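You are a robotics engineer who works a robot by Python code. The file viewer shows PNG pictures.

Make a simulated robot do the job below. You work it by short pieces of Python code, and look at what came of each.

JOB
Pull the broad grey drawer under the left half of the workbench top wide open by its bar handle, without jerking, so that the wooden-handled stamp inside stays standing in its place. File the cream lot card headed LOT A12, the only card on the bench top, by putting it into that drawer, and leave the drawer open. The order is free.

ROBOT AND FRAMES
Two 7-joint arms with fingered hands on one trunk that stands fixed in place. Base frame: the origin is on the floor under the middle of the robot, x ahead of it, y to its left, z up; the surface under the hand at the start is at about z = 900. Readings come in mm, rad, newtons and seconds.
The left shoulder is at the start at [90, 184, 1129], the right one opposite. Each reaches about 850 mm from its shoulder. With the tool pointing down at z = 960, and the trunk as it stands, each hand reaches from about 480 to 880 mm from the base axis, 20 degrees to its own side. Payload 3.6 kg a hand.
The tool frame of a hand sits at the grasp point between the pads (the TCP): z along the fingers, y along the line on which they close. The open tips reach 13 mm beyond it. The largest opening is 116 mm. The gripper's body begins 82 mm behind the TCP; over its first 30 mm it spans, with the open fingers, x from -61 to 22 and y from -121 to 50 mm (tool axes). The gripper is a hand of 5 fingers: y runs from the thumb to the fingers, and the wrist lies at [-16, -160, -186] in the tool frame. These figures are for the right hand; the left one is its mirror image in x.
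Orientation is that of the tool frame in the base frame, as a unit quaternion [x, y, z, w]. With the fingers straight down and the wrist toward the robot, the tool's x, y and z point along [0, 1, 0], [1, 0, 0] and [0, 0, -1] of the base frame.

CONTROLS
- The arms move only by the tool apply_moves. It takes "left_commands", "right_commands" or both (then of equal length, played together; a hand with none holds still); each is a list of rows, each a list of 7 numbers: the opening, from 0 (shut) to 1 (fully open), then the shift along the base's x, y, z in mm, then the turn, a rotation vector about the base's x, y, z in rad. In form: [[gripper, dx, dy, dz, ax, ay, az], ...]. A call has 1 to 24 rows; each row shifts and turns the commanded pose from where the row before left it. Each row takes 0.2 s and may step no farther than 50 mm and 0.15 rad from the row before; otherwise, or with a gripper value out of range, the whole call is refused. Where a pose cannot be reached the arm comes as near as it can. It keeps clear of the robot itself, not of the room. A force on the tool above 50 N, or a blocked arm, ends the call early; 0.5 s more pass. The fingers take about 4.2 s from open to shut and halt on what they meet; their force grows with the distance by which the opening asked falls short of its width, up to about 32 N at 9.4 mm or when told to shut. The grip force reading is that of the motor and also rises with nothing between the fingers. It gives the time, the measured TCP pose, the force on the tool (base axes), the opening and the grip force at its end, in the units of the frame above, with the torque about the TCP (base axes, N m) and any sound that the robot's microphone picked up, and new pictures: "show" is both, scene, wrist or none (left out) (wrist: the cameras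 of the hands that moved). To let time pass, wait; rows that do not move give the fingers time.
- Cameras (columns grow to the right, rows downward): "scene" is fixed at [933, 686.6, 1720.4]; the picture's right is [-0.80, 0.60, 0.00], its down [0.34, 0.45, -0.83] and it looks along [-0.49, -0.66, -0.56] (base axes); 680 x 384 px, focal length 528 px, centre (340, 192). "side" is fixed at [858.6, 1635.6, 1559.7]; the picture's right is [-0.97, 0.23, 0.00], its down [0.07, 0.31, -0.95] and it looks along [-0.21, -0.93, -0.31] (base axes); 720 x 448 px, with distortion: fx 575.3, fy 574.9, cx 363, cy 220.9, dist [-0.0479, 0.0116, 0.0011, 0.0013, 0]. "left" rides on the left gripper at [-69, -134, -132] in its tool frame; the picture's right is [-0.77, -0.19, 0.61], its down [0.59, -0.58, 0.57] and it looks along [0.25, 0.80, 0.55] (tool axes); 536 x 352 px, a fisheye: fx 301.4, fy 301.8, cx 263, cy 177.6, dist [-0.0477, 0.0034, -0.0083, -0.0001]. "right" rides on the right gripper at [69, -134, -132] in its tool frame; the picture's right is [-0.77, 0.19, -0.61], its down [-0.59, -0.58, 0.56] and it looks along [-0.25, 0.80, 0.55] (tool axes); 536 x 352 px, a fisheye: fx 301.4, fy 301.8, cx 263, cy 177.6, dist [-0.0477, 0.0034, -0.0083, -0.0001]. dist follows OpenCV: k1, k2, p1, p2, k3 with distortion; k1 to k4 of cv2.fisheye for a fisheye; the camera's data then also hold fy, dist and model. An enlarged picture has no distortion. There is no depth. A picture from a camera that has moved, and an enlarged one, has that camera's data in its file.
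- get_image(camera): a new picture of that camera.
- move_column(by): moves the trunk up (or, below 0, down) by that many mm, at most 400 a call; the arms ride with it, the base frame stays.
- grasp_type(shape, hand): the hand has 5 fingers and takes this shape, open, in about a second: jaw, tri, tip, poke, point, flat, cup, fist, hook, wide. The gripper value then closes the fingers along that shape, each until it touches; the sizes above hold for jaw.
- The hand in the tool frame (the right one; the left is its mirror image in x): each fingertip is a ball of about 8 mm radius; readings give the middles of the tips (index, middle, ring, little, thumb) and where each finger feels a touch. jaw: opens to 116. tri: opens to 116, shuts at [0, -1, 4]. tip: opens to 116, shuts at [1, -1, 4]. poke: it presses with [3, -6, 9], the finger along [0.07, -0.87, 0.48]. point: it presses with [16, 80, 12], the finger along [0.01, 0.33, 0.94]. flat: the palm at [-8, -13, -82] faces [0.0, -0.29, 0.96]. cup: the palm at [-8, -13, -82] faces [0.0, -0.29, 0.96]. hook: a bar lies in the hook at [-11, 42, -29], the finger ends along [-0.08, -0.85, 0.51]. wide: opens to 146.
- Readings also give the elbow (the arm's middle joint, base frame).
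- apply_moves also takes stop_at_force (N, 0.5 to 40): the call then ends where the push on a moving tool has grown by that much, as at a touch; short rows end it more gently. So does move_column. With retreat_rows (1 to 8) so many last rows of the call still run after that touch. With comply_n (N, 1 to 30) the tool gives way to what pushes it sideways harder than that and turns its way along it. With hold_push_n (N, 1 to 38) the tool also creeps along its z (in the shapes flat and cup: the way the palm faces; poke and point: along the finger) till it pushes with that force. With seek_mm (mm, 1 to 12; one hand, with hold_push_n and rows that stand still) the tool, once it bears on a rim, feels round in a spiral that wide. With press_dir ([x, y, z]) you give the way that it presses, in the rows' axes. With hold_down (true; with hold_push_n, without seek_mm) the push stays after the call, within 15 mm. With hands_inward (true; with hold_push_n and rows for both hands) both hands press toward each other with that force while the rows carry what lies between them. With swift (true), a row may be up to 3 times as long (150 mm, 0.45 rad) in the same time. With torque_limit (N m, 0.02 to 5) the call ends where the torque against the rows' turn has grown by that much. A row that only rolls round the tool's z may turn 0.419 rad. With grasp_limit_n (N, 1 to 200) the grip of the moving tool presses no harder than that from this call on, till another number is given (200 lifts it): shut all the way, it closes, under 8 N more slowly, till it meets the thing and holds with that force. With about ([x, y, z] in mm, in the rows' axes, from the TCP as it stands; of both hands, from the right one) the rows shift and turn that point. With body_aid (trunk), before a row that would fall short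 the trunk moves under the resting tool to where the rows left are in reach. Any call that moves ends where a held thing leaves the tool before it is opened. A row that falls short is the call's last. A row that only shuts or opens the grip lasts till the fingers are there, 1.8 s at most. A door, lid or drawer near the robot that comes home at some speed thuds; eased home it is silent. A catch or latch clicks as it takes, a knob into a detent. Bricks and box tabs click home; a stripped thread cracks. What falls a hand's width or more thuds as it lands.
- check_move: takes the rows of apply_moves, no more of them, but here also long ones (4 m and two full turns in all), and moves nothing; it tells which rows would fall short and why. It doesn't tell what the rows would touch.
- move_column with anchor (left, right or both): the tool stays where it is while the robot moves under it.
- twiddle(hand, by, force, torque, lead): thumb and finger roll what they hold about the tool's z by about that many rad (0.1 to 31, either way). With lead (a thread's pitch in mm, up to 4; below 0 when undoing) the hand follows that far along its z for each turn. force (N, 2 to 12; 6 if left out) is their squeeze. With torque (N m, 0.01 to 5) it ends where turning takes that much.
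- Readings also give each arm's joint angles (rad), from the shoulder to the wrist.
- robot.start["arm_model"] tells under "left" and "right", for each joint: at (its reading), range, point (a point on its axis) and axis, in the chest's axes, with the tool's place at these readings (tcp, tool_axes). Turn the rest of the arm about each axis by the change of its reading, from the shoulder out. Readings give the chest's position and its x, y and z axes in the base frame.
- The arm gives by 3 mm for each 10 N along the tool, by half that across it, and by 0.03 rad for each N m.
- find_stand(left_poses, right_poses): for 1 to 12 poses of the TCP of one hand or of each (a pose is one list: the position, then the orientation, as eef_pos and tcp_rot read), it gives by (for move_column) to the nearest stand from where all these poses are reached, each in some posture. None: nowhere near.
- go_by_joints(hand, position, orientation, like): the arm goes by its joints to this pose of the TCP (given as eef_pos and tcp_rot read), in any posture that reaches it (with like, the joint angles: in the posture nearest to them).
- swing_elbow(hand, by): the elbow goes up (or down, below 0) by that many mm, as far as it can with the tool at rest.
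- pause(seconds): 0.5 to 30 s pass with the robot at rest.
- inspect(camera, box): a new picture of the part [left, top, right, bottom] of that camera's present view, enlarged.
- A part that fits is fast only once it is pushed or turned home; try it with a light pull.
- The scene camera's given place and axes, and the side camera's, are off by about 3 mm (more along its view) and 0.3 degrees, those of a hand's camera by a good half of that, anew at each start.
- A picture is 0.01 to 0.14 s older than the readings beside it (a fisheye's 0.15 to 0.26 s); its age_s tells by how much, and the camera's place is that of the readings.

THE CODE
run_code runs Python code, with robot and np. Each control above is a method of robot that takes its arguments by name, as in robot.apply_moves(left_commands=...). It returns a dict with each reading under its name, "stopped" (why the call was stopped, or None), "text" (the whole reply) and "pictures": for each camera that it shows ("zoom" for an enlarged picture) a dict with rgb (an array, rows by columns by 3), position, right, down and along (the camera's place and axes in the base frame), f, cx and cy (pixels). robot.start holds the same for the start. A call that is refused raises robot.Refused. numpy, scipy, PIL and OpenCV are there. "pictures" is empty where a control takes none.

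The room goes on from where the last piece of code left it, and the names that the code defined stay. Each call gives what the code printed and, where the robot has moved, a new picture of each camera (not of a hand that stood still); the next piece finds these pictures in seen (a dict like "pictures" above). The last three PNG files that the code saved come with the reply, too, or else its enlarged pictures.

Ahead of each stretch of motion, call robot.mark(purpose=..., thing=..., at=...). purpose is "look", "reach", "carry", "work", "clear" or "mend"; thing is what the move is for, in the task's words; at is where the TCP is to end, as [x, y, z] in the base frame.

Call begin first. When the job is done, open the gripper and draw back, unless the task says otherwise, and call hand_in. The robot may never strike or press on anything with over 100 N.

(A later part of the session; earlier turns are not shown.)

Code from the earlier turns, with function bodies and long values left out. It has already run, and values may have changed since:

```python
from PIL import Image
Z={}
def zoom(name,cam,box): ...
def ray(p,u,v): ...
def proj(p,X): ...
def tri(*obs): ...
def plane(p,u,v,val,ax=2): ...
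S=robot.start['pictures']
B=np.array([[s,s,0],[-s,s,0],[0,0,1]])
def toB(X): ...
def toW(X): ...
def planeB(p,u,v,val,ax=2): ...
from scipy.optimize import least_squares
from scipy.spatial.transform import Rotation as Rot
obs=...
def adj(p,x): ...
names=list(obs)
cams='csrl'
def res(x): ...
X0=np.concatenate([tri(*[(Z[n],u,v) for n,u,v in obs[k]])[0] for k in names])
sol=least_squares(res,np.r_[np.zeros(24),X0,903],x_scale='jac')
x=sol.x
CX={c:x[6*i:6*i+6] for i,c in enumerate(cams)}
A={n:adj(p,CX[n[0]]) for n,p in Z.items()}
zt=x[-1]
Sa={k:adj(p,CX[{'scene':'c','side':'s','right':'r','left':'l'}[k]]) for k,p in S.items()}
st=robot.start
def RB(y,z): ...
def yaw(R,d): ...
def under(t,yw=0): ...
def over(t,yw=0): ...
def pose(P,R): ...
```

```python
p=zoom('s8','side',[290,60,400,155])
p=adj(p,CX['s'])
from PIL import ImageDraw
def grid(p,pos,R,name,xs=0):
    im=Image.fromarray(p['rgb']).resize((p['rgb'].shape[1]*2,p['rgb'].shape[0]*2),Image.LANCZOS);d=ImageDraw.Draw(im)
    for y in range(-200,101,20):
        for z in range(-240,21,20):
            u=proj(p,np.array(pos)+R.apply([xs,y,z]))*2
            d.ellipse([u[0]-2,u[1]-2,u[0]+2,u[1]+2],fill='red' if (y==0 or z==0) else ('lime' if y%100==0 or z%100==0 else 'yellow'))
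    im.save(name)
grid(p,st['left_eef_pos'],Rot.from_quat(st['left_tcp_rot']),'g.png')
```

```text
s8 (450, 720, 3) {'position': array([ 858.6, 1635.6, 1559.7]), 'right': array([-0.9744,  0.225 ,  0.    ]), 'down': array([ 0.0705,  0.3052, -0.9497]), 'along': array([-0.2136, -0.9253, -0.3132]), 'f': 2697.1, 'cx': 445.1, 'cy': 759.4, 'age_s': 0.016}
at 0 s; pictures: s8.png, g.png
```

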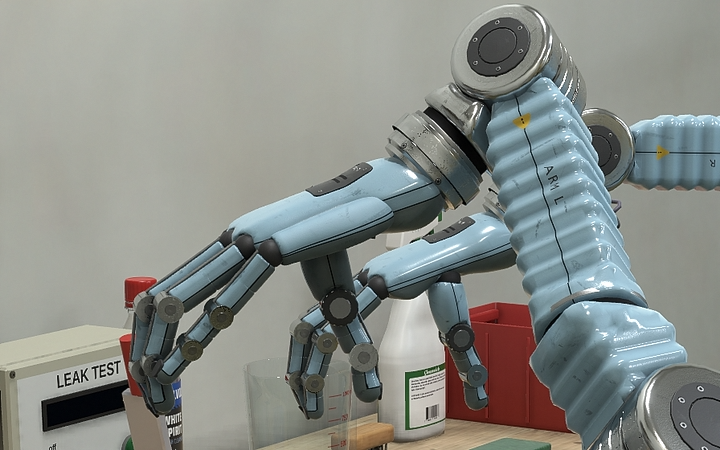

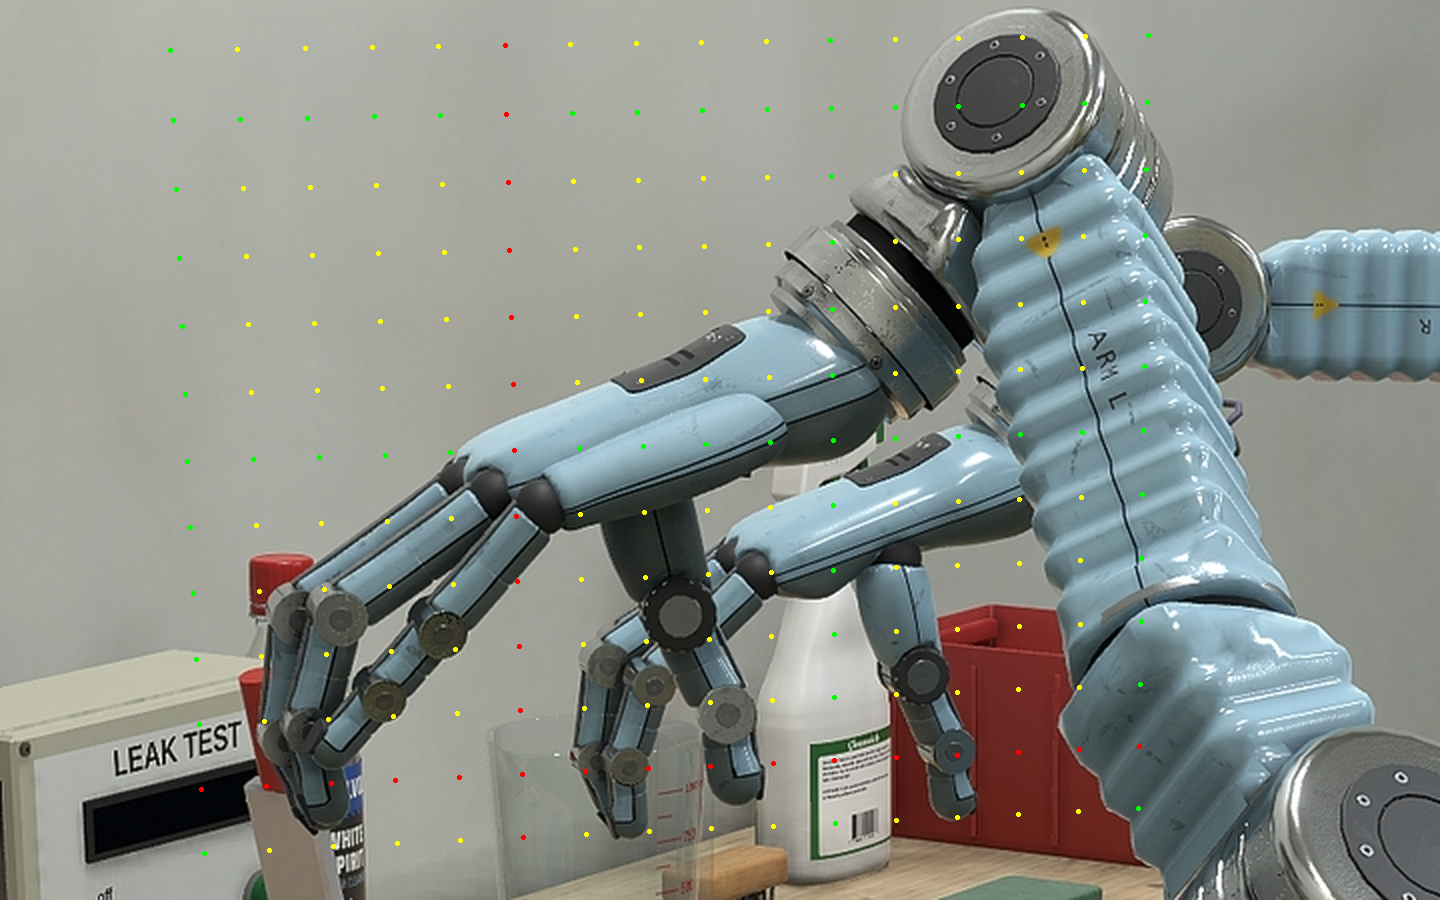

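```python
print('bench back corner',planeB(Sa['side'],64,235,900))
AM=st['arm_model'];state=dict(st)
def fk(h,q,stt=None):
    stt=stt or state
    m=AM[h];R=np.eye(3);t=np.zeros(3);pts=[]
    for i in range(7):
        p=np.array(m['point'][i]);ax=np.array(m['axis'][i]);ax=ax/np.linalg.norm(ax)
        pts.append(R@p+t)
        Ri=Rot.from_rotvec(ax*(q[i]-m['at'][i])).as_matrix()
        t=t+R@(p-Ri@p);R=R@Ri
    C=np.array(stt['chest axes']).T;c=np.array(stt['chest position'])
    return C@(R@np.array(m['tcp'])+t)+c,Rot.from_matrix(C@R@np.array(m['tool_axes']).T),[C@p+c for p in pts]
def ik(h,P,R,q0,w=3):
    rg=np.array(AM[h]['range']);q0=np.clip(q0,rg[:,0]+1e-4,rg[:,1]-1e-4)
    def f(q):
        p,r,_=fk(h,q);return np.r_[p-toW(P),200*(r*R.inv()).as_rotvec(),w*(q-q0)]
    s_=least_squares(f,q0,bounds=(rg[:,0],rg[:,1]),max_nfev=60)
    return s_.x,np.linalg.norm(s_.fun[:6])
def cur(h): return B.T@np.array(state[h+'_eef_pos']),Rot.from_quat(state[h+'_tcp_rot'])
def longrows(h,wps,start=None):
    P,R=start or cur(h);rows=[]
    for g,P2,R2 in wps:
        rows.append([g]+list(map(float,toW(np.array(P2)-P)))+list(map(float,(R2*R.inv()).as_rotvec())));P,R=np.array(P2,float),R2
    return rows
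print(fk('left',st['left_joint angles'])[0],[toB(p) for p in fk('left',st['left_joint angles'])[2]])
P0,R0=cur('left')
rv=(under(5)*R0.inv()).as_rotvec();print(rv,np.linalg.norm(rv),B.T@rv)
for sg in (0,1):
    v=rv if sg==0 else rv*(1-2*np.pi/np.linalg.norm(rv))
    q=np.array(st['left_joint angles']);print('dir',sg,np.linalg.norm(v))
    wps=[]
    for f in np.linspace(0,1,9)[1:]:
        wps.append((.4,P0+(np.array([530,205,801])-P0)*f,Rot.from_rotvec(v*f)*R0))
    for a in (612,500,400,350,310,280,250,220): wps.append((.4,[a,205,801],under(5)))
    for g,P,R in wps:
        q,e=ik('left',P,R,q);pts=fk('left',q)[2];print(np.round(P),q.round(2),round(e,1),toB(pts[3]),toB(pts[5]))
    print(robot.check_move(left_commands=longrows('left',wps))['text'])
```

```text
bench back corner [1284.9  748.6  900. ]
[ 586.99341968  -18.8888941  1247.79865626] [array([ -40.3,  135.3, 1106.5]), array([ -66.6,  193.7, 1129.6]), array([ -11.2,  264.9, 1154.5]), array([ 131.7,  413.8, 1231.7]), array([ 197.1,  394. , 1300. ]), array([ 304.2,  300.2, 1434.5]), array([ 333. ,  329. , 1397.6])]
[-1.84366206  0.76366983  1.69420858] 2.6177517285760032 [-1.84366206 -0.76366983  1.69420858]
dir 0 2.6177517285760032
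[ 442.  377. 1192.] [ 1.87  0.53 -0.63  1.52  0.93 -2.01  1.37] 0.0 [ 134.8  421.6 1204.7] [ 318.6  294.1 1388.5]
[ 454.  353. 1136.] [ 1.74  0.48 -0.63  1.61  0.94 -2.01  1.76] 0.0 [ 142.6  425.  1161.6] [ 327.8  289.  1337.7]
[ 467.  328. 1080.] [ 1.58  0.39 -0.59  1.7   0.88 -2.    2.1 ] 0.0 [ 150.1  419.7 1103.3] [ 332.6  283.4 1281.9]
[ 479.  303. 1024.] [ 1.41  0.3  -0.58  1.78  0.77 -1.96  2.41] 0.0 [ 149.5  405.5 1039.8] [ 333.9  275.2 1221. ]
[492. 279. 969.] [ 1.22  0.21 -0.6   1.84  0.63 -1.86  2.68] 0.0 [139.2 380.7 975.8] [ 332.9  262.6 1155.7]
[505. 254. 913.] [ 1.02  0.12 -0.64  1.85  0.46 -1.71  2.92] 0.0 [119.3 344.8 916.7] [ 330.9  244.3 1086.8]
[517. 230. 857.] [ 0.74 -0.09 -0.6   1.8   0.19 -1.54  3.  ] 0.0 [ 92.5 263.2 855.6] [ 329.6  219.8 1015.8]
[530. 205. 801.] [ 0.43 -0.35 -0.52  1.68 -0.07 -1.25  3.  ] 0.1 [ 65.6 154.1 832.7] [330.5 189.  944.3]
[612 205 801] [ 0.72 -0.4  -0.38  1.29  0.01 -1.08  3.  ] 10.0 [127.8 180.  872.7] [408.3 201.6 941. ]
[500 205 801] [ 0.35 -0.3  -0.57  1.81 -0.06 -1.3   3.  ] 0.0 [ 41. 153. 821.] [300.5 188.9 944.3]
[400 205 801] [ 0.09 -0.13 -0.66  2.18 -0.03 -1.39  2.97] 0.0 [-45.4 143.4 798.4] [200.5 188.9 944.3]
[350 205 801] [-0.03 -0.03 -0.69  2.34 -0.01 -1.4   2.96] 0.0 [-93.3 138.9 796.4] [150.5 188.9 944.3]
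[310 205 801] [-0.13  0.06 -0.69  2.45  0.01 -1.39  2.95] 0.0 [-134.9  135.4  800.4] [110.5 188.9 944.3]
[280 205 801] [-0.47 -0.24 -0.57  2.51  0.05 -1.37  2.45] 1.0 [-126.4   12.1  845.4] [ 81.  188.8 943.4]
[250 205 801] [-0.71 -0.4  -0.5   2.51  0.18 -1.29  2.11] 17.2 [-111.5  -48.6  892.9] [ 55.1 186.1 924.6]
[220 205 801] [-0.84 -0.4  -0.41  2.51  0.39 -1.22  1.93] 30.8 [-124.5  -66.5  914.2] [ 20.9 183.6 904. ]
left hand would fall short: row 8, 9, 10, 11, 12, 13, 14, 15, 16 (row 8: the arm would meet the robot's body; short by 28.0 mm and 0.14 rad; the last pose is in reach with the trunk moved by 50.0 mm; with body_aid the robot looks for a place from which the rows are in reach)
left fingertips at the last pose, as now bent (base frame): [[314.0, -11.0, 735.0], [300.0, -24.0, 735.0], [284.0, -33.0, 735.0], [259.0, -30.0, 733.0], [299.0, -8.0, 867.0]]
dir 1 3.665433578603583
[ 442.  377. 1192.] [ 1.87  0.55 -0.73  1.68  0.81 -1.91  0.72] 0.0 [ 131.5  424.8 1203.8] [ 307.9  256.6 1360. ]
[ 454.  353. 1136.] [ 1.81  0.56 -0.91  1.87  0.73 -1.78  0.5 ] 0.0 [ 130.   431.9 1182.6] [ 304.1  223.3 1282.3]
[ 467.  328. 1080.] [ 1.78  0.56 -1.11  2.01  0.61 -1.62  0.28] 0.0 [ 129.5  435.4 1167.5] [ 296.8  202.3 1206.3]
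[ 479.  303. 1024.] [ 1.77  0.56 -1.33  2.07  0.48 -1.45  0.04] 0.0 [ 132.1  434.7 1157.6] [ 289.9  193.  1136.1]
[492. 279. 969.] [ 1.79  0.52 -1.55  2.07  0.36 -1.27 -0.21] 0.0 [ 140.1  428.4 1153.6] [ 287.6  192.1 1074.7]
[505. 254. 913.] [ 1.83  0.45 -1.75  2.    0.29 -1.08 -0.46] 0.0 [ 156.3  412.6 1156.3] [ 292.8  194.8 1023.1]
[517. 230. 857.] [ 1.91  0.33 -1.95  1.88  0.28 -0.89 -0.71] 0.0 [ 182.1  381.3 1163.8] [307.3 195.4 980.6]
[530. 205. 801.] [ 2.    0.14 -2.14  1.71  0.34 -0.69 -0.96] 0.0 [ 213.7  327.7 1169.9] [330.5 188.8 944.3]
[612 205 801] [ 2.02 -0.04 -2.22  1.29  0.55 -0.41 -1.06] 0.1 [ 234.3  277.4 1154.6] [412.4 188.8 944.2]
[500 205 801] [ 2.    0.18 -2.15  1.83  0.28 -0.78 -0.91] 0.1 [ 208.1  337.3 1175.1] [300.6 188.8 944.3]
[400 205 801] [ 1.96  0.28 -2.2   2.2   0.13 -1.08 -0.83] 0.0 [ 190.2  368.4 1171.2] [200.5 188.8 944.3]
[350 205 801] [ 1.92  0.31 -2.25  2.35  0.05 -1.24 -0.81] 0.0 [ 184.   379.4 1159.6] [150.5 188.8 944.3]
[310 205 801] [ 1.87  0.31 -2.3   2.46 -0.02 -1.37 -0.8 ] 0.0 [ 180.3  386.3 1144.1] [110.5 188.8 944.3]
[280 205 801] [ 2.21 -0.19 -2.56  2.51 -0.01 -1.51 -0.12] 1.4 [ 241.2  222.7 1181.6] [ 81.1 188.6 942.9]
[250 205 801] [ 2.22 -0.4  -2.57  2.51  0.13 -1.63  0.04] 19.0 [ 244.8  165.7 1151.6] [ 59.8 172.9 929.1]
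[220 205 801] [ 2.03 -0.4  -2.57  2.51  0.22 -1.8  -0.06] 35.0 [ 245.8  184.3 1108.6] [ 33.4 155.2 914. ]
left hand would fall short: row 14, 15, 16 (row 14: joint 4 at its end (1 is at the shoulder); short by 9.0 mm and 0.0 rad; the last pose is in reach with the trunk moved by 50.0 mm; with body_aid the robot looks for a place from which the rows are in reach)
left fingertips at the last pose, as now bent (base frame): [[314.0, -11.0, 735.0], [300.0, -24.0, 735.0], [284.0, -33.0, 735.0], [259.0, -31.0, 733.0], [299.0, -8.0, 867.0]]
at 0 s; pictures: scene, side
```

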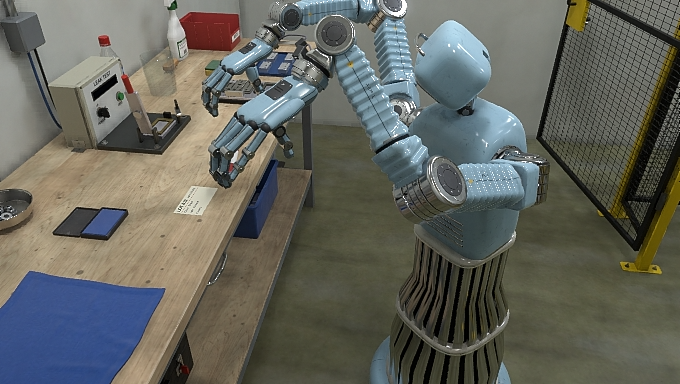

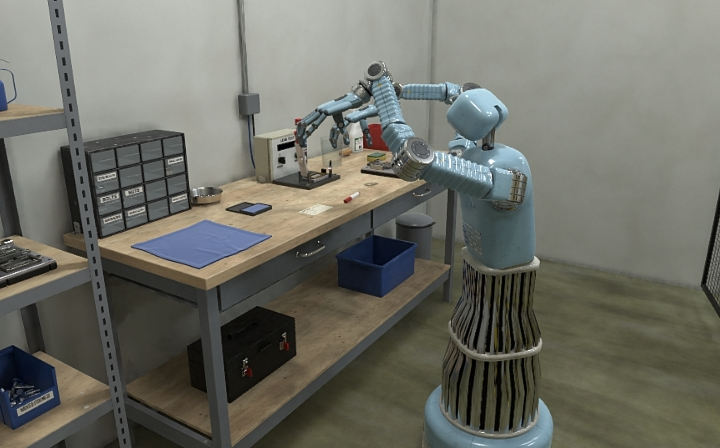

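```python
def sim(h,wps,check=True):
    q=np.array(state[h+'_joint angles'])
    for g,P,R in wps:
        q,e=ik(h,P,R,q);pts=fk(h,q)[2];print(np.round(P),q.round(2),round(e,1),toB(pts[3]),toB(pts[5]))
    if check: print(robot.check_move(**{h+'_commands':longrows(h,wps)})['text'])
P0,R0=cur('right')
rv=(under(5)*R0.inv()).as_rotvec()
wps=[]
for f in np.linspace(0,1,9)[1:]:
    wps.append((.4,P0+(np.array([530,205,801])-P0)*f+np.array([-50,0,0])*np.sin(np.pi*f),Rot.from_rotvec(rv*f)*R0))
for a in (612,500,400,350,310,280,250,220,190): wps.append((.4,[a,205,801],under(5)))
wps+= [(.4,[260,180,930],under(0)),(.4,[500,57,915],under(0)),(.4,[585,57,900],under(0)),(.4,[480,57,900],under(-10)),(.4,[480,57,790],under(-30))]
sim('right',wps)
P0,R0=cur('left')
def down(t,yw=0): return over(90+t,yw)
sim('left',[(1,[560,250,1060],down(0,20)),(1,[655,57,930],down(8,0)),(1,[545,57,930],down(8,0))])
```

```text
[ 571.   16. 1112.] [ 0.93  2.55 -0.7   2.12 -0.88  0.72  2.96] 0.0 [ 271.  -290.5 1325.9] [ 474.2  -84.7 1314.7]
[ 546.   43. 1067.] [ 0.72  2.54 -0.5   2.25 -1.07  0.67  2.98] 0.0 [ 287.4 -262.6 1344.1] [ 447.8  -30.  1281.1]
[ 527.   70. 1023.] [ 0.39  2.57 -0.21  2.32 -1.24  0.62  3.  ] 5.3 [ 309.2 -212.2 1365.8] [ 426.2   22.8 1243.9]
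[514.  97. 979.] [ 0.01  2.57  0.14  2.31 -1.43  0.7   3.  ] 15.8 [ 349.6 -158.7 1363.2] [ 411.5   75.5 1204.8]
[510. 124. 934.] [-1.15  2.35  1.36  2.27 -1.92  1.37  3.  ] 7.5 [ 460.  -137.2 1232.3] [ 378.1  125.5 1142.6]
[512. 151. 890.] [-1.15  2.57  1.18  2.23 -2.07  1.35  2.94] 9.2 [ 463.2  -72.1 1227.9] [ 357.9  155.3 1083.1]
[519. 178. 845.] [-1.15  2.57  1.05  2.22 -2.2   1.19  2.69] 50.3 [ 464.5  -73.8 1224.7] [ 371.2  139.3 1052.5]
[530. 205. 801.] [-1.15  2.57  0.92  2.2  -2.34  1.04  2.42] 89.9 [ 465.6  -75.9 1221.8] [ 387.9  122.6 1026. ]
[612 205 801] [-1.15  2.57  0.85  2.01 -2.34  0.91  2.31] 80.4 [ 466.2  -77.2 1220.4] [ 447.4  127.4 1016.5]
[500 205 801] [-1.15  2.57  0.95  2.27 -2.33  1.07  2.46] 95.9 [ 465.4  -75.4 1222.4] [ 368.3  118.9 1031.2]
[400 205 801] [-1.15  2.57  1.05  2.46 -2.28  1.14  2.56] 124.5 [ 464.5  -73.8 1224.7] [ 313.   102.3 1052.1]
[350 205 801] [-1.15  2.57  1.11  2.51 -2.2   1.13  2.58] 143.1 [ 463.9  -73.  1226.1] [ 297.1   99.8 1064.6]
[310 205 801] [-1.15  2.57  1.17  2.51 -2.08  1.09  2.55] 160.9 [ 463.3  -72.2 1227.6] [ 292.6  105.4 1075.7]
[280 205 801] [-1.15  2.57  1.21  2.51 -2.    1.06  2.53] 175.5 [ 462.9  -71.8 1228.6] [ 289.4  108.9 1083.6]
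[250 205 801] [-1.15  2.57  1.25  2.51 -1.92  1.03  2.52] 190.9 [ 462.5  -71.4 1229.6] [ 286.4  111.8 1091. ]
[220 205 801] [-1.15  2.57  1.28  2.51 -1.84  1.    2.5 ] 206.9 [ 462.1  -71.1 1230.5] [ 283.6  114.2 1097.9]
[190 205 801] [-1.15  2.57  1.31  2.51 -1.77  0.97  2.48] 223.4 [ 461.8  -70.8 1231.3] [ 281.1  116.1 1104.1]
[260 180 930] [-0.96  2.57  1.57  2.51 -1.45  1.33  2.49] 134.5 [ 442.2  -72.5 1273.1] [ 242.3  120.8 1192.8]
[500  57 915] [-1.15  2.43  1.12  2.51 -2.14  1.59  2.46] 9.5 [ 464.3 -114.  1226.7] [ 319.9   86.2 1075.6]
[585  57 900] [-1.15  2.3   0.99  2.33 -2.29  1.36  2.24] 0.0 [ 460.1 -158.7 1221.9] [ 398.6   73.3 1060.1]
[480  57 900] [-1.15  2.36  1.17  2.51 -2.01  1.46  2.37] 6.2 [ 461.9 -137.  1227.4] [ 329.4   81.3 1091. ]
[480  57 790] [-1.15  2.41  0.84  2.29 -1.94  0.93  2.18] 0.0 [ 465.6 -126.7 1220.2] [ 398.6   73.2 1021.9]
right hand would fall short: row 3, 4, 5, 6, 7, 8, 9, 10, 11, 12, 13, 14, 15, 16, 17, 18, 19, 21 (row 3: joint 2, 7 at its end (1 is at the shoulder); short by 12.0 mm and 0.052 rad; another posture of the arm reaches the last pose; with body_aid the robot looks for a place from which the rows are in reach)
right fingertips at the last pose, as now bent (base frame): [[353.0, -285.0, 731.0], [366.0, -271.0, 731.0], [376.0, -256.0, 733.0], [375.0, -232.0, 743.0], [405.0, -325.0, 847.0]]
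[ 560  250 1060] [ 1.7   0.21 -0.8   1.46  0.72 -1.57  0.92] 0.0 [ 195.5  365.8 1119.1] [ 404.   210.4 1246.3]
[655  57 930] [ 1.98 -0.4  -1.07  0.43  1.13 -0.97  0.52] 1.7 [ 245.4  165.1 1129. ] [ 520.1   73.9 1136. ]
[545  57 930] [ 1.78 -0.01 -1.18  1.41  0.91 -1.28  1.05] 0.1 [ 229.3  296.  1113.8] [ 412.6   73.2 1136.9]
left hand would fall short: row 2, 3 (row 2: the arm would meet the robot's body; short by 55.0 mm and 0.087 rad; another posture of the arm reaches the last pose; with body_aid the robot looks for a place from which the rows are in reach)
left fingertips at the last pose, as now bent (base frame): [[465.0, -396.0, 915.0], [478.0, -383.0, 915.0], [491.0, -371.0, 920.0], [505.0, -361.0, 940.0], [378.0, -297.0, 935.0]]
at 0 s; pictures: scene, side
```

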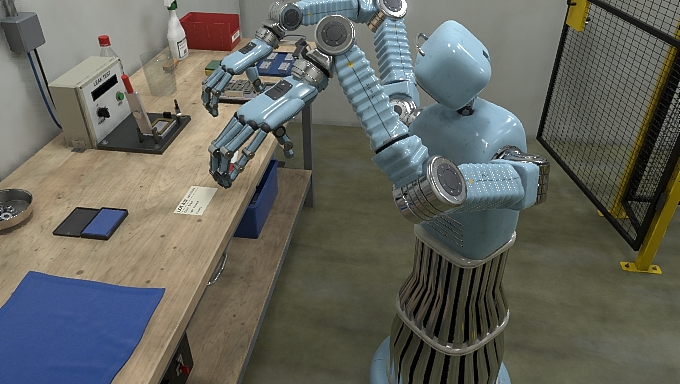

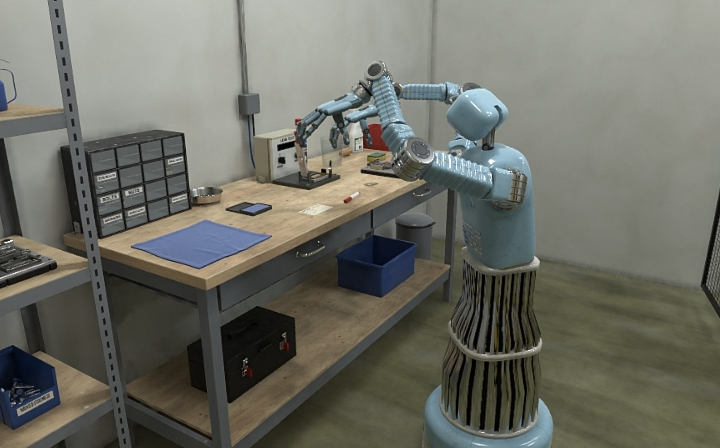

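```python
P0,R0=cur('left')
rv=(under(3)*R0.inv()).as_rotvec();v=rv*(1-2*np.pi/np.linalg.norm(rv))
wps=[]
for f in np.linspace(0,1,7)[1:]:
    wps.append((.4,P0+(np.array([550,205,801])-P0)*f,Rot.from_rotvec(v*f)*R0))
for a in (612,450,330,300,290): wps.append((.4,[a,205,801],under(3)))
wps+= [(.4,[320,190,930],under(0)),(.4,[500,80,915],under(0)),(.4,[585,70,900],under(0)),(.4,[480,70,900],under(-10)),(.4,[480,70,790],under(-30))]
sim('left',wps)
for yw in (45,25,0):
    R=down(8,yw);off=B.T@R.apply([0,66,5])
    print('yaw',yw,off)
    sim('right',[(1,np.array([722,57,1000])-off,R),(1,np.array([722,57,908])-off,R),(1,np.array([608,57,908])-off,R),(1,np.array([620,-60,1050])-off,R)])
```

```text
[ 449.  369. 1174.] [ 1.85  0.55 -0.78  1.73  0.79 -1.85  0.64] 0.0 [ 131.6  427.1 1195.8] [ 309.7  246.3 1335.1]
[ 469.  336. 1099.] [ 1.79  0.56 -1.03  1.94  0.66 -1.65  0.34] 0.0 [ 130.4  433.9 1171.2] [ 305.2  211.9 1233.9]
[ 489.  303. 1024.] [ 1.77  0.55 -1.31  2.03  0.51 -1.41  0.01] 0.0 [ 133.4  433.8 1156.6] [ 300.2  197.7 1141. ]
[510. 271. 950.] [ 1.8   0.5  -1.59  1.99  0.38 -1.15 -0.35] 0.0 [ 146.4  422.6 1153.4] [ 303.7  197.  1063.1]
[530. 238. 876.] [ 1.88  0.37 -1.86  1.85  0.36 -0.88 -0.7 ] 0.0 [ 175.9  389.5 1162.2] [ 322.   198.2 1001.3]
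[550. 205. 801.] [ 2.02  0.11 -2.14  1.61  0.46 -0.6  -1.05] 0.1 [ 218.5  316.7 1171.8] [355.5 188.8 951.1]
[612 205 801] [ 2.05 -0.05 -2.23  1.28  0.66 -0.37 -1.14] 0.1 [ 235.2  272.2 1159.9] [417.5 188.8 951.1]
[450 205 801] [ 2.    0.25 -2.15  2.02  0.26 -0.89 -0.91] 0.1 [ 196.8  355.5 1180.5] [255.7 188.8 951.2]
[330 205 801] [ 1.91  0.33 -2.25  2.41  0.06 -1.26 -0.83] 0.0 [ 179.1  386.1 1158.6] [135.7 188.8 951.2]
[300 205 801] [ 1.87  0.33 -2.29  2.49  0.01 -1.36 -0.82] 0.0 [ 176.3  391.2 1145.7] [105.6 188.8 951.2]
[290 205 801] [ 1.97  0.21 -2.39  2.51 -0.01 -1.4  -0.63] 0.4 [ 201.3  352.2 1165.2] [ 95.9 188.8 950.8]
[320 190 930] [ 2.97  0.09 -2.35  2.51 -0.04 -0.63  0.16] 23.7 [ 124.1  142.6 1383.8] [ 164.   169.2 1098.3]
[500  80 915] [ 2.97 -0.22 -2.2   1.84  0.36 -0.28 -0.01] 0.2 [ 161.9   75.5 1321.3] [ 313.6   64.1 1075. ]
[585  70 900] [ 2.85 -0.4  -2.35  1.41  0.48 -0.04 -0.09] 0.5 [ 192.8   67.2 1263.6] [ 398.5   54.5 1060.2]
[480  70 900] [ 2.97 -0.19 -2.17  1.8   1.02 -0.07 -0.68] 1.4 [ 159.5   79.2 1326.5] [ 323.4   55.4 1089.1]
[480  70 790] [ 2.68 -0.4  -2.31  1.37  0.03  0.41  0.27] 0.5 [ 212.5   93.8 1240.3] [ 398.5   54.5 1022. ]
left hand would fall short: row 11, 12, 13 (row 11: the arm would meet the robot's body; short by 6.0 mm and 0.0 rad; another posture of the arm reaches the last pose; with body_aid the robot looks for a place from which the rows are in reach)
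left fingertips at the last pose, as now bent (base frame): [[375.0, -263.0, 730.0], [361.0, -276.0, 730.0], [345.0, -286.0, 732.0], [322.0, -285.0, 742.0], [415.0, -315.0, 845.0]]
yaw 45 [ 45.72281638  45.72281638 -14.13676501]
[ 676.   11. 1014.] [ 0.49  2.27 -0.64  1.8  -0.84  0.55  3.  ] 0.1 [ 367.4 -257.7 1296.6] [ 593.9  -94.1 1221. ]
[676.  11. 922.] [ 0.16  2.21 -0.54  1.85 -0.87  0.27  3.  ] 0.1 [ 395.9 -242.3 1279.3] [ 594.   -94.1 1129. ]
[562.  11. 922.] [ 0.24  2.54 -0.77  2.32 -0.74 -0.07  3.  ] 0.1 [ 336.6 -209.9 1352.1] [ 480.  -94. 1129.]
[ 574. -106. 1064.] [ 1.7   2.57 -1.4   2.05 -1.1   1.06  3.  ] 2.2 [ 256.7 -362.7 1211.4] [ 495.  -210.1 1272.1]
right hand would fall short: row 4 (row 4: joint 2, 7 at its end (1 is at the shoulder); short by 47.0 mm and 0.0 rad; another posture of the arm reaches the last pose; with body_aid the robot looks for a place from which the rows are in reach)
right fingertips at the last pose, as now bent (base frame): [[396.0, -471.0, 1050.0], [396.0, -490.0, 1050.0], [396.0, -508.0, 1055.0], [399.0, -524.0, 1075.0], [264.0, -480.0, 1070.0]]
yaw 25 [ 58.60351736  27.32726894 -14.13676501]
[ 663.   30. 1014.] [ 0.11  2.57 -0.53  1.88 -0.36  0.27  3.  ] 25.1 [ 345.6 -184.5 1357.6] [ 570.5  -70.9 1215.2]
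[663.  30. 922.] [-0.21  2.57 -0.36  2.01  0.72 -0.13  1.99] 1.3 [ 383.1 -146.3 1340.8] [ 549.2  -42.4 1127.8]
[549.  30. 922.] [ 0.15  2.57 -0.51  2.46  0.62 -0.43  2.09] 0.1 [ 340.7 -188.7 1359. ] [ 436.1  -41.  1129. ]
[ 561.  -87. 1064.] [ 1.75  2.57 -1.32  2.28  1.7  -1.14  0.53] 0.7 [ 257.3 -364.3 1205.4] [ 448.4 -157.2 1271.3]
right hand would fall short: row 1, 2, 3, 4 (row 1: joint 2, 7 at its end (1 is at the shoulder); short by 151.0 mm and 0.349 rad; another posture of the arm reaches the last pose; with body_aid the robot looks for a place from which the rows are in reach)
right fingertips at the last pose, as now bent (base frame): [[399.0, -472.0, 1050.0], [392.0, -490.0, 1050.0], [387.0, -507.0, 1055.0], [384.0, -523.0, 1075.0], [272.0, -435.0, 1070.0]]
yaw 0 [ 6.46618270e+01 -7.25908603e-15 -1.41367650e+01]
[ 657.   57. 1014.] [-0.04  2.57 -0.08  1.96  1.62 -0.75  1.53] 0.5 [ 360.6 -156.  1356.4] [ 524.1   40.5 1220.5]
[657.  57. 922.] [-0.36  2.51  0.05  2.01  1.24 -0.7   1.9 ] 0.1 [ 403.6 -136.8 1322.9] [ 524.8   40.8 1129.1]
[543.  57. 922.] [-0.16  2.52  0.05  2.43  1.13 -0.92  2.22] 0.1 [ 379.6 -152.3 1342.4] [ 410.7   40.8 1129. ]
[ 555.  -60. 1064.] [ 1.09  2.57 -0.81  2.39  1.62 -1.08  1.27] 0.3 [ 257.2 -310.1 1309.3] [ 422.7  -75.8 1270.9]
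right hand would fall short: row 1, 2, 3, 4 (row 1: joint 2, 7 at its end (1 is at the shoulder); short by 165.0 mm and 0.785 rad; another posture of the arm reaches the last pose; with body_aid the robot looks for a place from which the rows are in reach)
right fingertips at the last pose, as now bent (base frame): [[402.0, -474.0, 1050.0], [389.0, -487.0, 1050.0], [376.0, -501.0, 1055.0], [367.0, -514.0, 1075.0], [303.0, -387.0, 1070.0]]
at 0 s; pictures: scene, side
```

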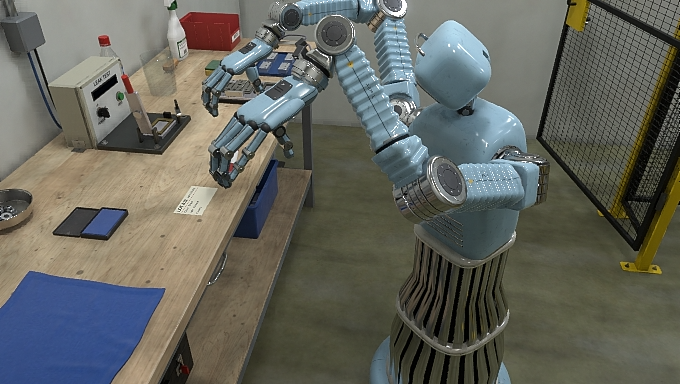

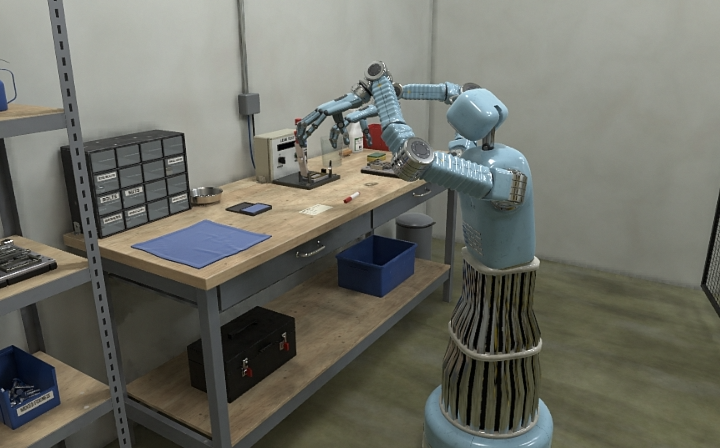

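```python
print('c3',[planeB(A['c3'],u,v,801) for u,v in[(378,112),(369,150),(357,190),(331,236),(303,282),(262,305)]])
print('r2',[planeB(A['r2'],u,v,801) for u,v in[(203,135),(207,200),(213,268),(232,335),(255,415)]],planeB(A['r2'],189,270,801),planeB(A['r2'],238,264,801))
print('l2',[planeB(A['l2'],u,v,801) for u,v in[(232,243),(300,260),(375,277),(450,285),(520,291)]],planeB(A['l2'],375,263,801),planeB(A['l2'],372,290,801))
for t,yw in[(0,-9),(-5,-9),(0,-15),(-5,-15)]:
    R=under(t,yw)
    print(t,yw,[(e,robot.find_stand(left_poses=[pose([a,228,801],R) for a in (616,450,e)])['by'],robot.find_stand(left_poses=[pose([e,228,801],R)])['by']) for e in (290,260,230,200,170)])
```

```text
c3 [array([618.3, 156.8, 801. ]), array([614.7, 178. , 801. ]), array([612. , 199.9, 801. ]), array([613.5, 225. , 801. ]), array([615.5, 249.4, 801. ]), array([626.1, 262.7, 801. ])]
r2 [array([616. , 242.2, 801. ]), array([613.8, 221.5, 801. ]), array([612.1, 200.7, 801. ]), array([613.4, 180.5, 801. ]), array([615. , 157.2, 801. ])] [606.4 200.6 801. ] [618.1 201.3 801. ]
l2 [array([616.4, 244.4, 801. ]), array([613.2, 222.6, 801. ]), array([610.8, 200.5, 801. ]), array([612.9, 180.1, 801. ]), array([615.3, 162.3, 801. ])] [617.7 200.1 801. ] [604.2 201.8 801. ]
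0 -9 [(290, 0.0, 0.0), (260, None, 100.0), (230, None, 100.0), (200, None, 100.0), (170, None, 100.0)]
-5 -9 [(290, 0.0, 0.0), (260, None, 100.0), (230, None, 100.0), (200, None, 100.0), (170, None, 100.0)]
0 -15 [(290, 0.0, 0.0), (260, None, 100.0), (230, None, 100.0), (200, None, 100.0), (170, None, 100.0)]
-5 -15 [(290, 0.0, 0.0), (260, None, 100.0), (230, None, 100.0), (200, None, 100.0), (170, None, 100.0)]
at 0 s; pictures: scene, side
```

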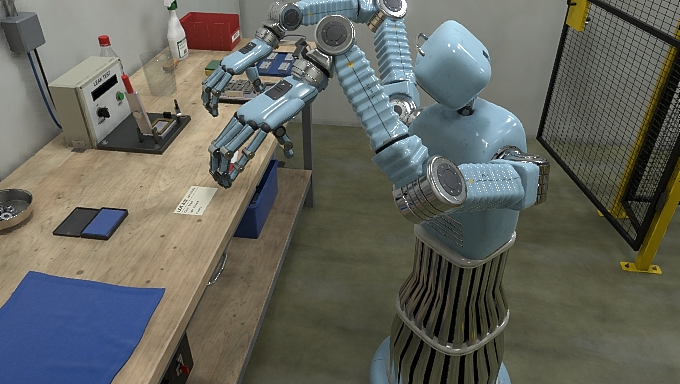

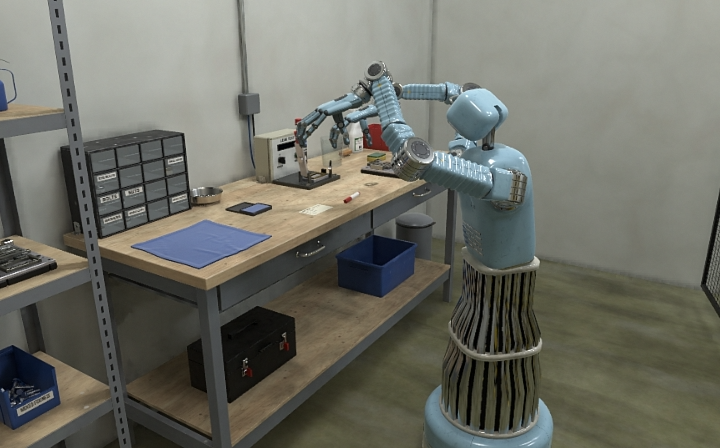

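```python
RH=under(0,-6)
for dz in (30,50,70):
    print(dz,[(e,robot.find_stand(left_poses=[pose([e,222,801-dz],RH)])['by']) for e in (630,614,260,230,200,170)])
P0,R0=cur('left')
rv=(RH*R0.inv()).as_rotvec();v=rv*(1-2*np.pi/np.linalg.norm(rv));print(np.linalg.norm(v))
for dz in (0,50):
    wps=[]
    for f in np.linspace(0,1,5)[1:]:
        wps.append((.4,P0+(np.array([550,222,801-dz])-P0)*f,Rot.from_rotvec(v*f)*R0))
    for a in (614,450,330,300,280,260,240,220,200): wps.append((.4,[a,222,801-dz],RH))
    sim('left',wps)
```

```text
30 [(630, -200.0), (614, -100.0), (260, 0.0), (230, 100.0), (200, 100.0), (170, 100.0)]
50 [(630, -200.0), (614, -100.0), (260, 0.0), (230, 0.0), (200, 100.0), (170, 100.0)]
70 [(630, -200.0), (614, -100.0), (260, 0.0), (230, 0.0), (200, 0.0), (170, 100.0)]
3.761149443662243
[ 459.  357. 1136.] [ 1.79  0.59 -0.9   1.89  0.72 -1.71  0.48] 0.0 [ 121.9  439.3 1178.2] [ 300.3  235.  1279.4]
[ 489.  312. 1024.] [ 1.73  0.62 -1.3   2.06  0.48 -1.3  -0.04] 0.0 [ 113.1  449.9 1151.2] [ 290.2  221.3 1137.2]
[520. 267. 913.] [ 1.82  0.54 -1.74  1.94  0.34 -0.84 -0.59] 0.1 [ 137.4  429.6 1161.8] [ 307.6  233.9 1033.2]
[550. 222. 801.] [ 2.08  0.13 -2.24  1.58  0.37 -0.39 -0.99] 0.1 [ 214.4  317.7 1191.8] [363.  225.4 961.1]
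[614 222 801] [ 2.1  -0.06 -2.37  1.23  0.51 -0.14 -0.95] 0.1 [ 235.   266.5 1173.8] [427.  225.4 961.1]
[450 222 801] [ 2.08  0.29 -2.25  2.    0.16 -0.68 -0.85] 0.1 [ 189.7  355.5 1209.1] [263.2 225.4 961.2]
[330 222 801] [ 2.    0.41 -2.34  2.4  -0.03 -1.04 -0.83] 0.0 [ 164.2  395.3 1194.6] [143.1 225.4 961.2]
[300 222 801] [ 1.97  0.43 -2.38  2.49 -0.09 -1.14 -0.83] 0.0 [ 158.9  404.3 1184.1] [113.1 225.4 961.2]
[280 222 801] [ 2.12  0.18 -2.57  2.51 -0.2  -1.24 -0.48] 5.1 [ 204.   332.7 1204.7] [ 96.7 226.7 957.6]
[260 222 801] [ 2.    0.27 -2.57  2.51 -0.25 -1.27 -0.61] 19.4 [ 188.1  369.5 1178.1] [ 84.5 231.8 945.5]
[240 222 801] [ 1.85  0.41 -2.57  2.51 -0.36 -1.28 -0.78] 31.9 [ 154.9  415.3 1142.7] [ 65.2 240.5 930.2]
[220 222 801] [ 1.69  0.57 -2.57  2.51 -0.51 -1.27 -0.94] 42.0 [ 106.5  455.2 1106.3] [ 39.  249.5 914.2]
[200 222 801] [ 1.54  0.71 -2.57  2.51 -0.67 -1.24 -1.06] 49.3 [  54.5  480.4 1077.5] [ 10.3 255.3 900.9]
left hand would fall short: row 9, 10, 11, 12, 13 (row 9: joint 3, 4 at its end (1 is at the shoulder); short by 9.0 mm and 0.0 rad; the last pose is in reach with the trunk moved by 100.0 mm; with body_aid the robot looks for a place from which the rows are in reach)
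left fingertips at the last pose, as now bent (base frame): [[308.0, 18.0, 734.0], [294.0, 6.0, 734.0], [276.0, -1.0, 734.0], [251.0, 4.0, 734.0], [301.0, 13.0, 867.0]]
[ 459.  357. 1124.] [ 1.77  0.59 -0.92  1.91  0.71 -1.7   0.5 ] 0.0 [ 120.9  441.4 1171.7] [ 300.3  235.  1266.9]
[ 489.  312. 1000.] [ 1.7   0.61 -1.36  2.06  0.41 -1.28  0.01] 0.0 [ 114.6  449.8 1140.4] [ 290.2  221.3 1112.2]
[520. 267. 875.] [ 1.78  0.49 -1.81  1.89  0.22 -0.83 -0.5 ] 0.0 [ 146.   424.1 1142.4] [307.6 233.9 995.7]
[550. 222. 751.] [ 1.97  0.05 -2.29  1.48  0.24 -0.4  -0.88] 0.1 [ 223.1  311.2 1149.6] [363.  225.4 911.1]
[614 222 751] [ 1.97 -0.13 -2.42  1.11  0.37 -0.15 -0.84] 0.1 [ 238.7  264.2 1127.5] [427.  225.4 911.1]
[450 222 751] [ 1.98  0.19 -2.32  1.9   0.05 -0.71 -0.76] 0.1 [ 204.4  346.2 1167.6] [263.2 225.4 911.2]
[330 222 751] [ 1.9   0.3  -2.42  2.28 -0.12 -1.07 -0.75] 0.0 [ 182.5  382.8 1150.9] [143.1 225.4 911.2]
[300 222 751] [ 1.86  0.31 -2.46  2.36 -0.17 -1.17 -0.76] 0.0 [ 177.1  390.7 1140. ] [113.1 225.4 911.1]
[280 222 751] [ 1.83  0.32 -2.5   2.41 -0.21 -1.23 -0.77] 0.0 [ 173.3  395.8 1131. ] [ 93.1 225.4 911.1]
[260 222 751] [ 1.8   0.33 -2.53  2.45 -0.25 -1.3  -0.78] 0.0 [ 169.1  400.7 1120.5] [ 73.1 225.4 911.1]
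[240 222 751] [ 1.75  0.35 -2.57  2.49 -0.3  -1.36 -0.81] 0.0 [ 160.7  409.3 1107.1] [ 53.1 225.4 911.1]
[220 222 751] [ 1.65  0.44 -2.57  2.51 -0.37 -1.39 -0.92] 4.2 [ 132.6  433.  1083.6] [ 33.7 226.6 906.4]
[200 222 751] [ 1.53  0.55 -2.57  2.51 -0.48 -1.38 -1.04] 12.1 [  94.6  455.5 1057.6] [ 12.8 229.5 896.2]
left hand would fall short: row 12, 13 (row 12: joint 4 at its end (1 is at the shoulder); short by 15.0 mm and 0.0 rad; the last pose is in reach with the trunk moved by 50.0 mm; with body_aid the robot looks for a place from which the rows are in reach)
left fingertips at the last pose, as now bent (base frame): [[308.0, 18.0, 685.0], [294.0, 6.0, 685.0], [276.0, -1.0, 685.0], [251.0, 4.0, 685.0], [301.0, 13.0, 818.0]]
at 0 s; pictures: scene, side
```

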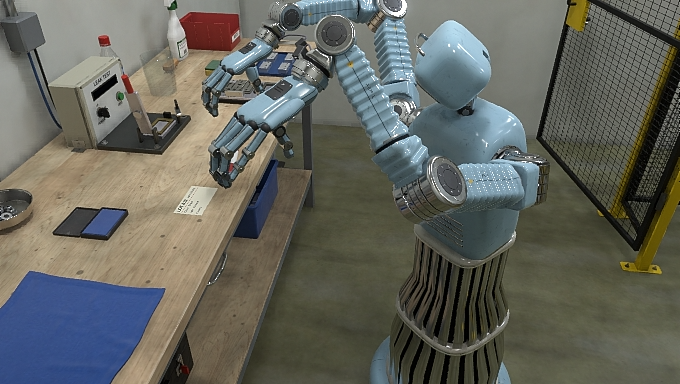

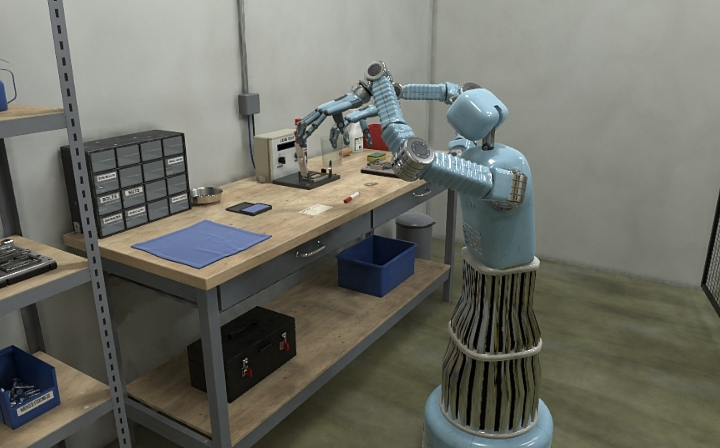

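```python
def ease(n,r=3):
    w=np.minimum(1,np.minimum(np.arange(1,n+1),np.arange(n,0,-1))/r);return np.cumsum(w)/w.sum()
def bez(pts,f):
    pts=[np.array(p,float) for p in pts]
    while len(pts)>1: pts=[a+(b-a)*f for a,b in zip(pts,pts[1:])]
    return pts[0]
def upd(r):
    state.update({k:v for k,v in r.items() if k!='pictures'});return r
def rep(r,hs=('left','right')):
    upd(r);print('t',r.get('time_s'),'stopped',r['stopped'])
    for h in hs:
        if h+'_eef_pos' in r:
            P,R=cur(h);print(h,P.round(1),'y',toB(R.apply([0,100,0])),'z',toB(R.apply([0,0,100])),'F',toB(r[h+'_ft_force']),'gap',r[h+'_finger_gap'],'grip',r[h+'_grip_force'],'q',r[h+'_joint angles'],'elb',toB(r[h+'_elbow']))
HP=np.array([[x,y,z] for x in(-24,61) for y,z in[(85,-50),(85,12),(-77,12),(-121,-82),(50,-112)]]+[[-95,-150,-140]])
P0,R0=cur('left')
fs=ease(31,3)
path=[(1-0.62*min(1,f*1.3),bez([P0,[440,260,950],[470,222,801],[560,222,801]],f),Rot.from_rotvec(v*f)*R0) for f in fs]
for g,P,R in path[8::2]:
    pts=P+(B.T@R.apply(HP).T).T
    print(round(g,2),P.round(),'max a',pts[:,0].max().round(),'min z',pts[:,2].min().round())
rows=longrows('left',path);print(np.max([np.linalg.norm(r[1:4]) for r in rows]),np.max([np.linalg.norm(r[4:]) for r in rows]))
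print(robot.check_move(left_commands=rows[:24])['text'])
```

```text
0.78 [ 443.  307. 1035.] max a 530.0 min z 1006.0
0.72 [449. 289. 993.] max a 540.0 min z 965.0
0.67 [455. 274. 955.] max a 553.0 min z 917.0
0.61 [463. 262. 921.] max a 563.0 min z 874.0
0.56 [471. 251. 891.] max a 569.0 min z 834.0
0.5 [481. 242. 865.] max a 571.0 min z 799.0
0.44 [492. 235. 844.] max a 571.0 min z 768.0
0.39 [505. 230. 827.] max a 570.0 min z 741.0
0.38 [519. 226. 814.] max a 567.0 min z 723.0
0.38 [534. 223. 806.] max a 565.0 min z 713.0
0.38 [551. 222. 802.] max a 566.0 min z 713.0
0.38 [560. 222. 801.] max a 574.0 min z 716.0
32.26542137555847 0.1296948084021467
every row is in reach
left fingertips at the last pose, as now bent (base frame): [[524.0, -230.0, 760.0], [518.0, -245.0, 770.0], [507.0, -257.0, 779.0], [483.0, -263.0, 786.0], [533.0, -166.0, 876.0]]
at 0 s; pictures: scene, side
```

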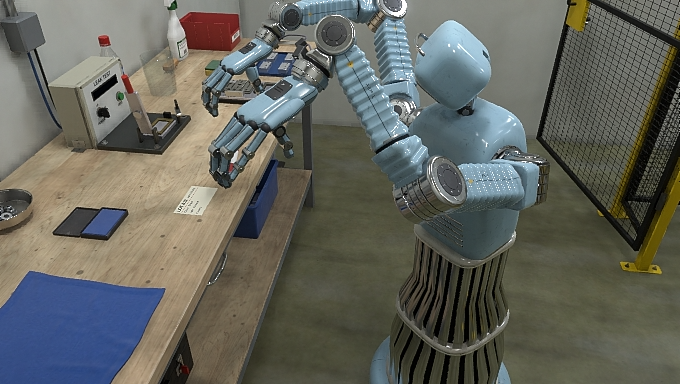

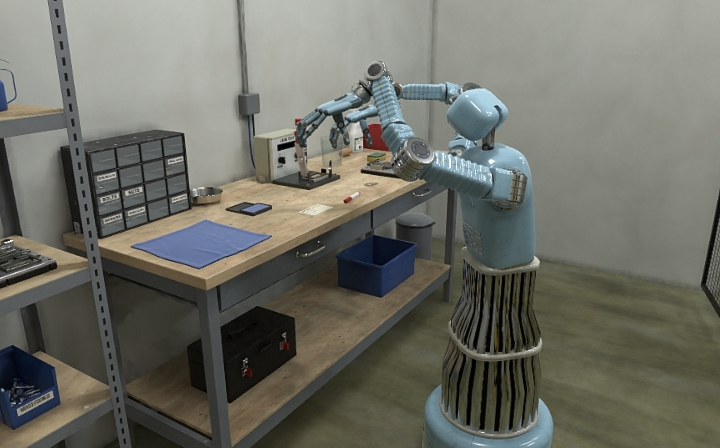

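```python
def mark(p,t,P): robot.mark(purpose=p,thing=t,at=[round(float(c),1) for c in toW(P)])
mark('reach','bar handle of the broad grey drawer',[614,222,801])
r=robot.apply_moves(left_commands=rows[:24]);rep(r);print(r['text'])
print(path[23][1])
def zoomat(name,cam,Pb,w,h=None):
    p=robot.get_image(camera=cam)['pictures'][cam];u=proj(p,toW(Pb));h=h or w
    H,W=p['rgb'].shape[:2]
    box=[int(max(0,u[0]-w/2)),int(max(0,u[1]-h/2)),int(min(W,u[0]+w/2)),int(min(H,u[1]+h/2))]
    q=robot.inspect(camera=cam,box=box)['pictures']['zoom'];Z[name]=q
    A[name]=adj(q,CX[name[0]]) if cam in('scene','side') else q
    Image.fromarray(q['rgb']).save(name+'.png');print(name,box,'expected at',proj(A[name],toW(Pb)).round());return A[name]
zoomat('l3','left',[611.5,200.5,801],150)
```

```text
t 5.3 stopped None
left [512.9 228.  819.4] y [ 30.6 -44.3 -84.3] z [89.5 43.6  9.5] F [ 0.1 -0.2  1.4] gap 45.7 grip 0.2 q [1.986, 0.223, -2.152, 1.833, 0.063, -0.824, -0.122] elb [ 200.7  349.4 1174.1]
right [ 598.9  -11.3 1156.7] y [70.7 70.7  0.1] z [   0.2   -0.  -100. ] F [0.1 0.7 0.9] gap 115.9 grip 0.1 q [1.026, 2.559, -0.817, 1.953, -0.724, 0.766, 3.009] elb [ 265.6 -303.2 1313.9]
time_s: 5.3
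left_eef_pos: [523.9, -201.5, 819.4]
left_tcp_rot: [0.527, -0.418, 0.698, -0.246]
left_ft_force: [-0.1, -0.2, 1.4]
left_moment: [0.0, -0.02, 0.0]
left_finger_gap: 45.7
left_grip_force: 0.2
left_shape: jaw
left_fingertips: [[-7.6, 29.8, 5.0], [9.6, 30.1, 4.9], [26.9, 30.9, -1.0], [44.0, 34.1, -17.5], [0.4, -30.3, 5.2]]
left_joint angles: [1.986, 0.223, -2.152, 1.833, 0.063, -0.824, -0.122]
left_elbow: [389.0, 105.1, 1174.1]
right_eef_pos: [415.5, -431.5, 1156.7]
right_tcp_rot: [0.707, 0.707, 0.0, 0.001]
right_ft_force: [0.6, 0.4, 0.9]
right_moment: [0.0, -0.02, 0.03]
right_finger_gap: 115.9
right_grip_force: 0.1
right_shape: jaw
right_fingertips: [[9.1, 66.6, 4.4], [-10.2, 66.1, 5.3], [-27.9, 65.8, 0.1], [-43.8, 65.4, -19.3], [-0.6, -66.9, 4.4]]
right_joint angles: [1.026, 2.559, -0.817, 1.953, -0.724, 0.766, 3.009]
right_elbow: [-26.6, -402.2, 1313.9]
left joints allow a turn about the tool's z of: [0.175, -2.094]
trunk travel left (down, up): [-302.0, 461.0]
chest position: [47.2, -0.2, 1111.0]
chest axes: [[0.9874, 0.0, -0.158], [0.0, 1.0, 0.0002], [0.158, -0.0002, 0.9874]]
[511.47931815 227.46371769 820.13436385]
l3 [190, 175, 340, 325] expected at [269. 243.]
at 5 s; pictures: scene, left, side, l3.png
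```

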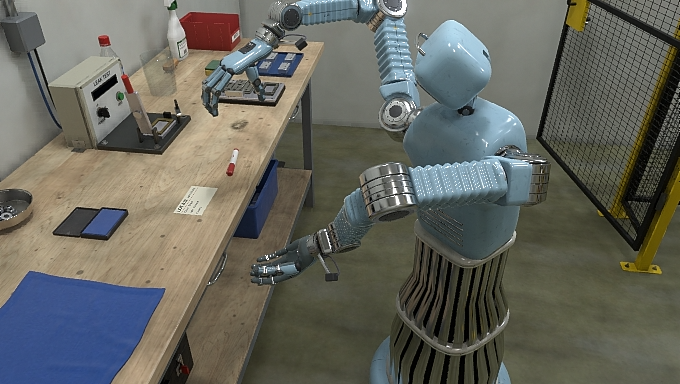

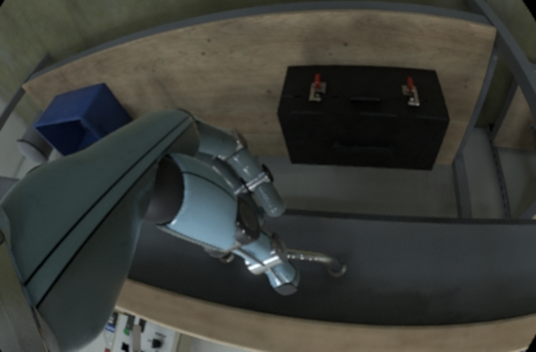

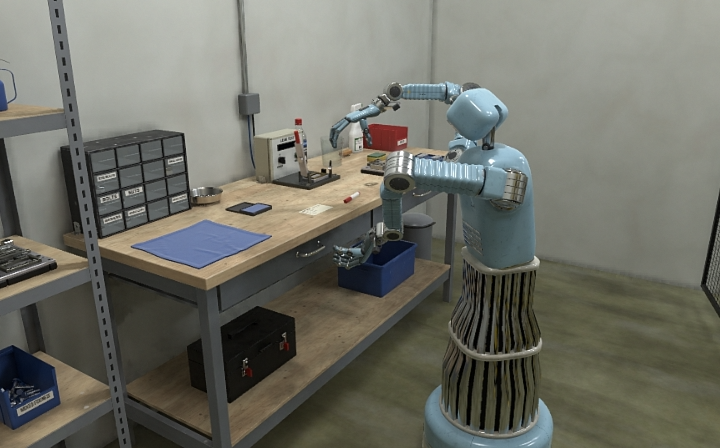

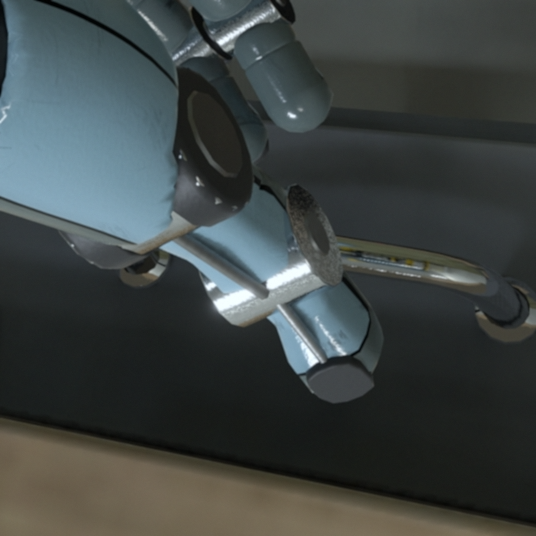

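```python
p=A['l3'];print(toB(p['position']))
print('bar',planeB(p,345,254,613.5,0),planeB(p,440,268,616,0))
print('rose',planeB(p,506,311,650,0),planeB(p,143,263,650,0))
print('under edge',planeB(p,0,419,598,0),planeB(p,535,526,598,0))
print(toB(tri((p,506,311),(A['s3'],128,316))[0]),toB(tri((p,143,263),(A['s3'],427,164))[0]))
```

```text
[330.8 283.7 882.8]
bar [613.5 224.3 800.8] [616.  252.8 800.7]
rose [650.  271.3 802.1] [650.  144.1 802.6]
under edge [598.  135.7 865.1] [598.  283.3 865.1]
[648.3 271.5 802.2] [646.6 145.6 803.1]
at 5 s; pictures: none, as the robot has not moved
```

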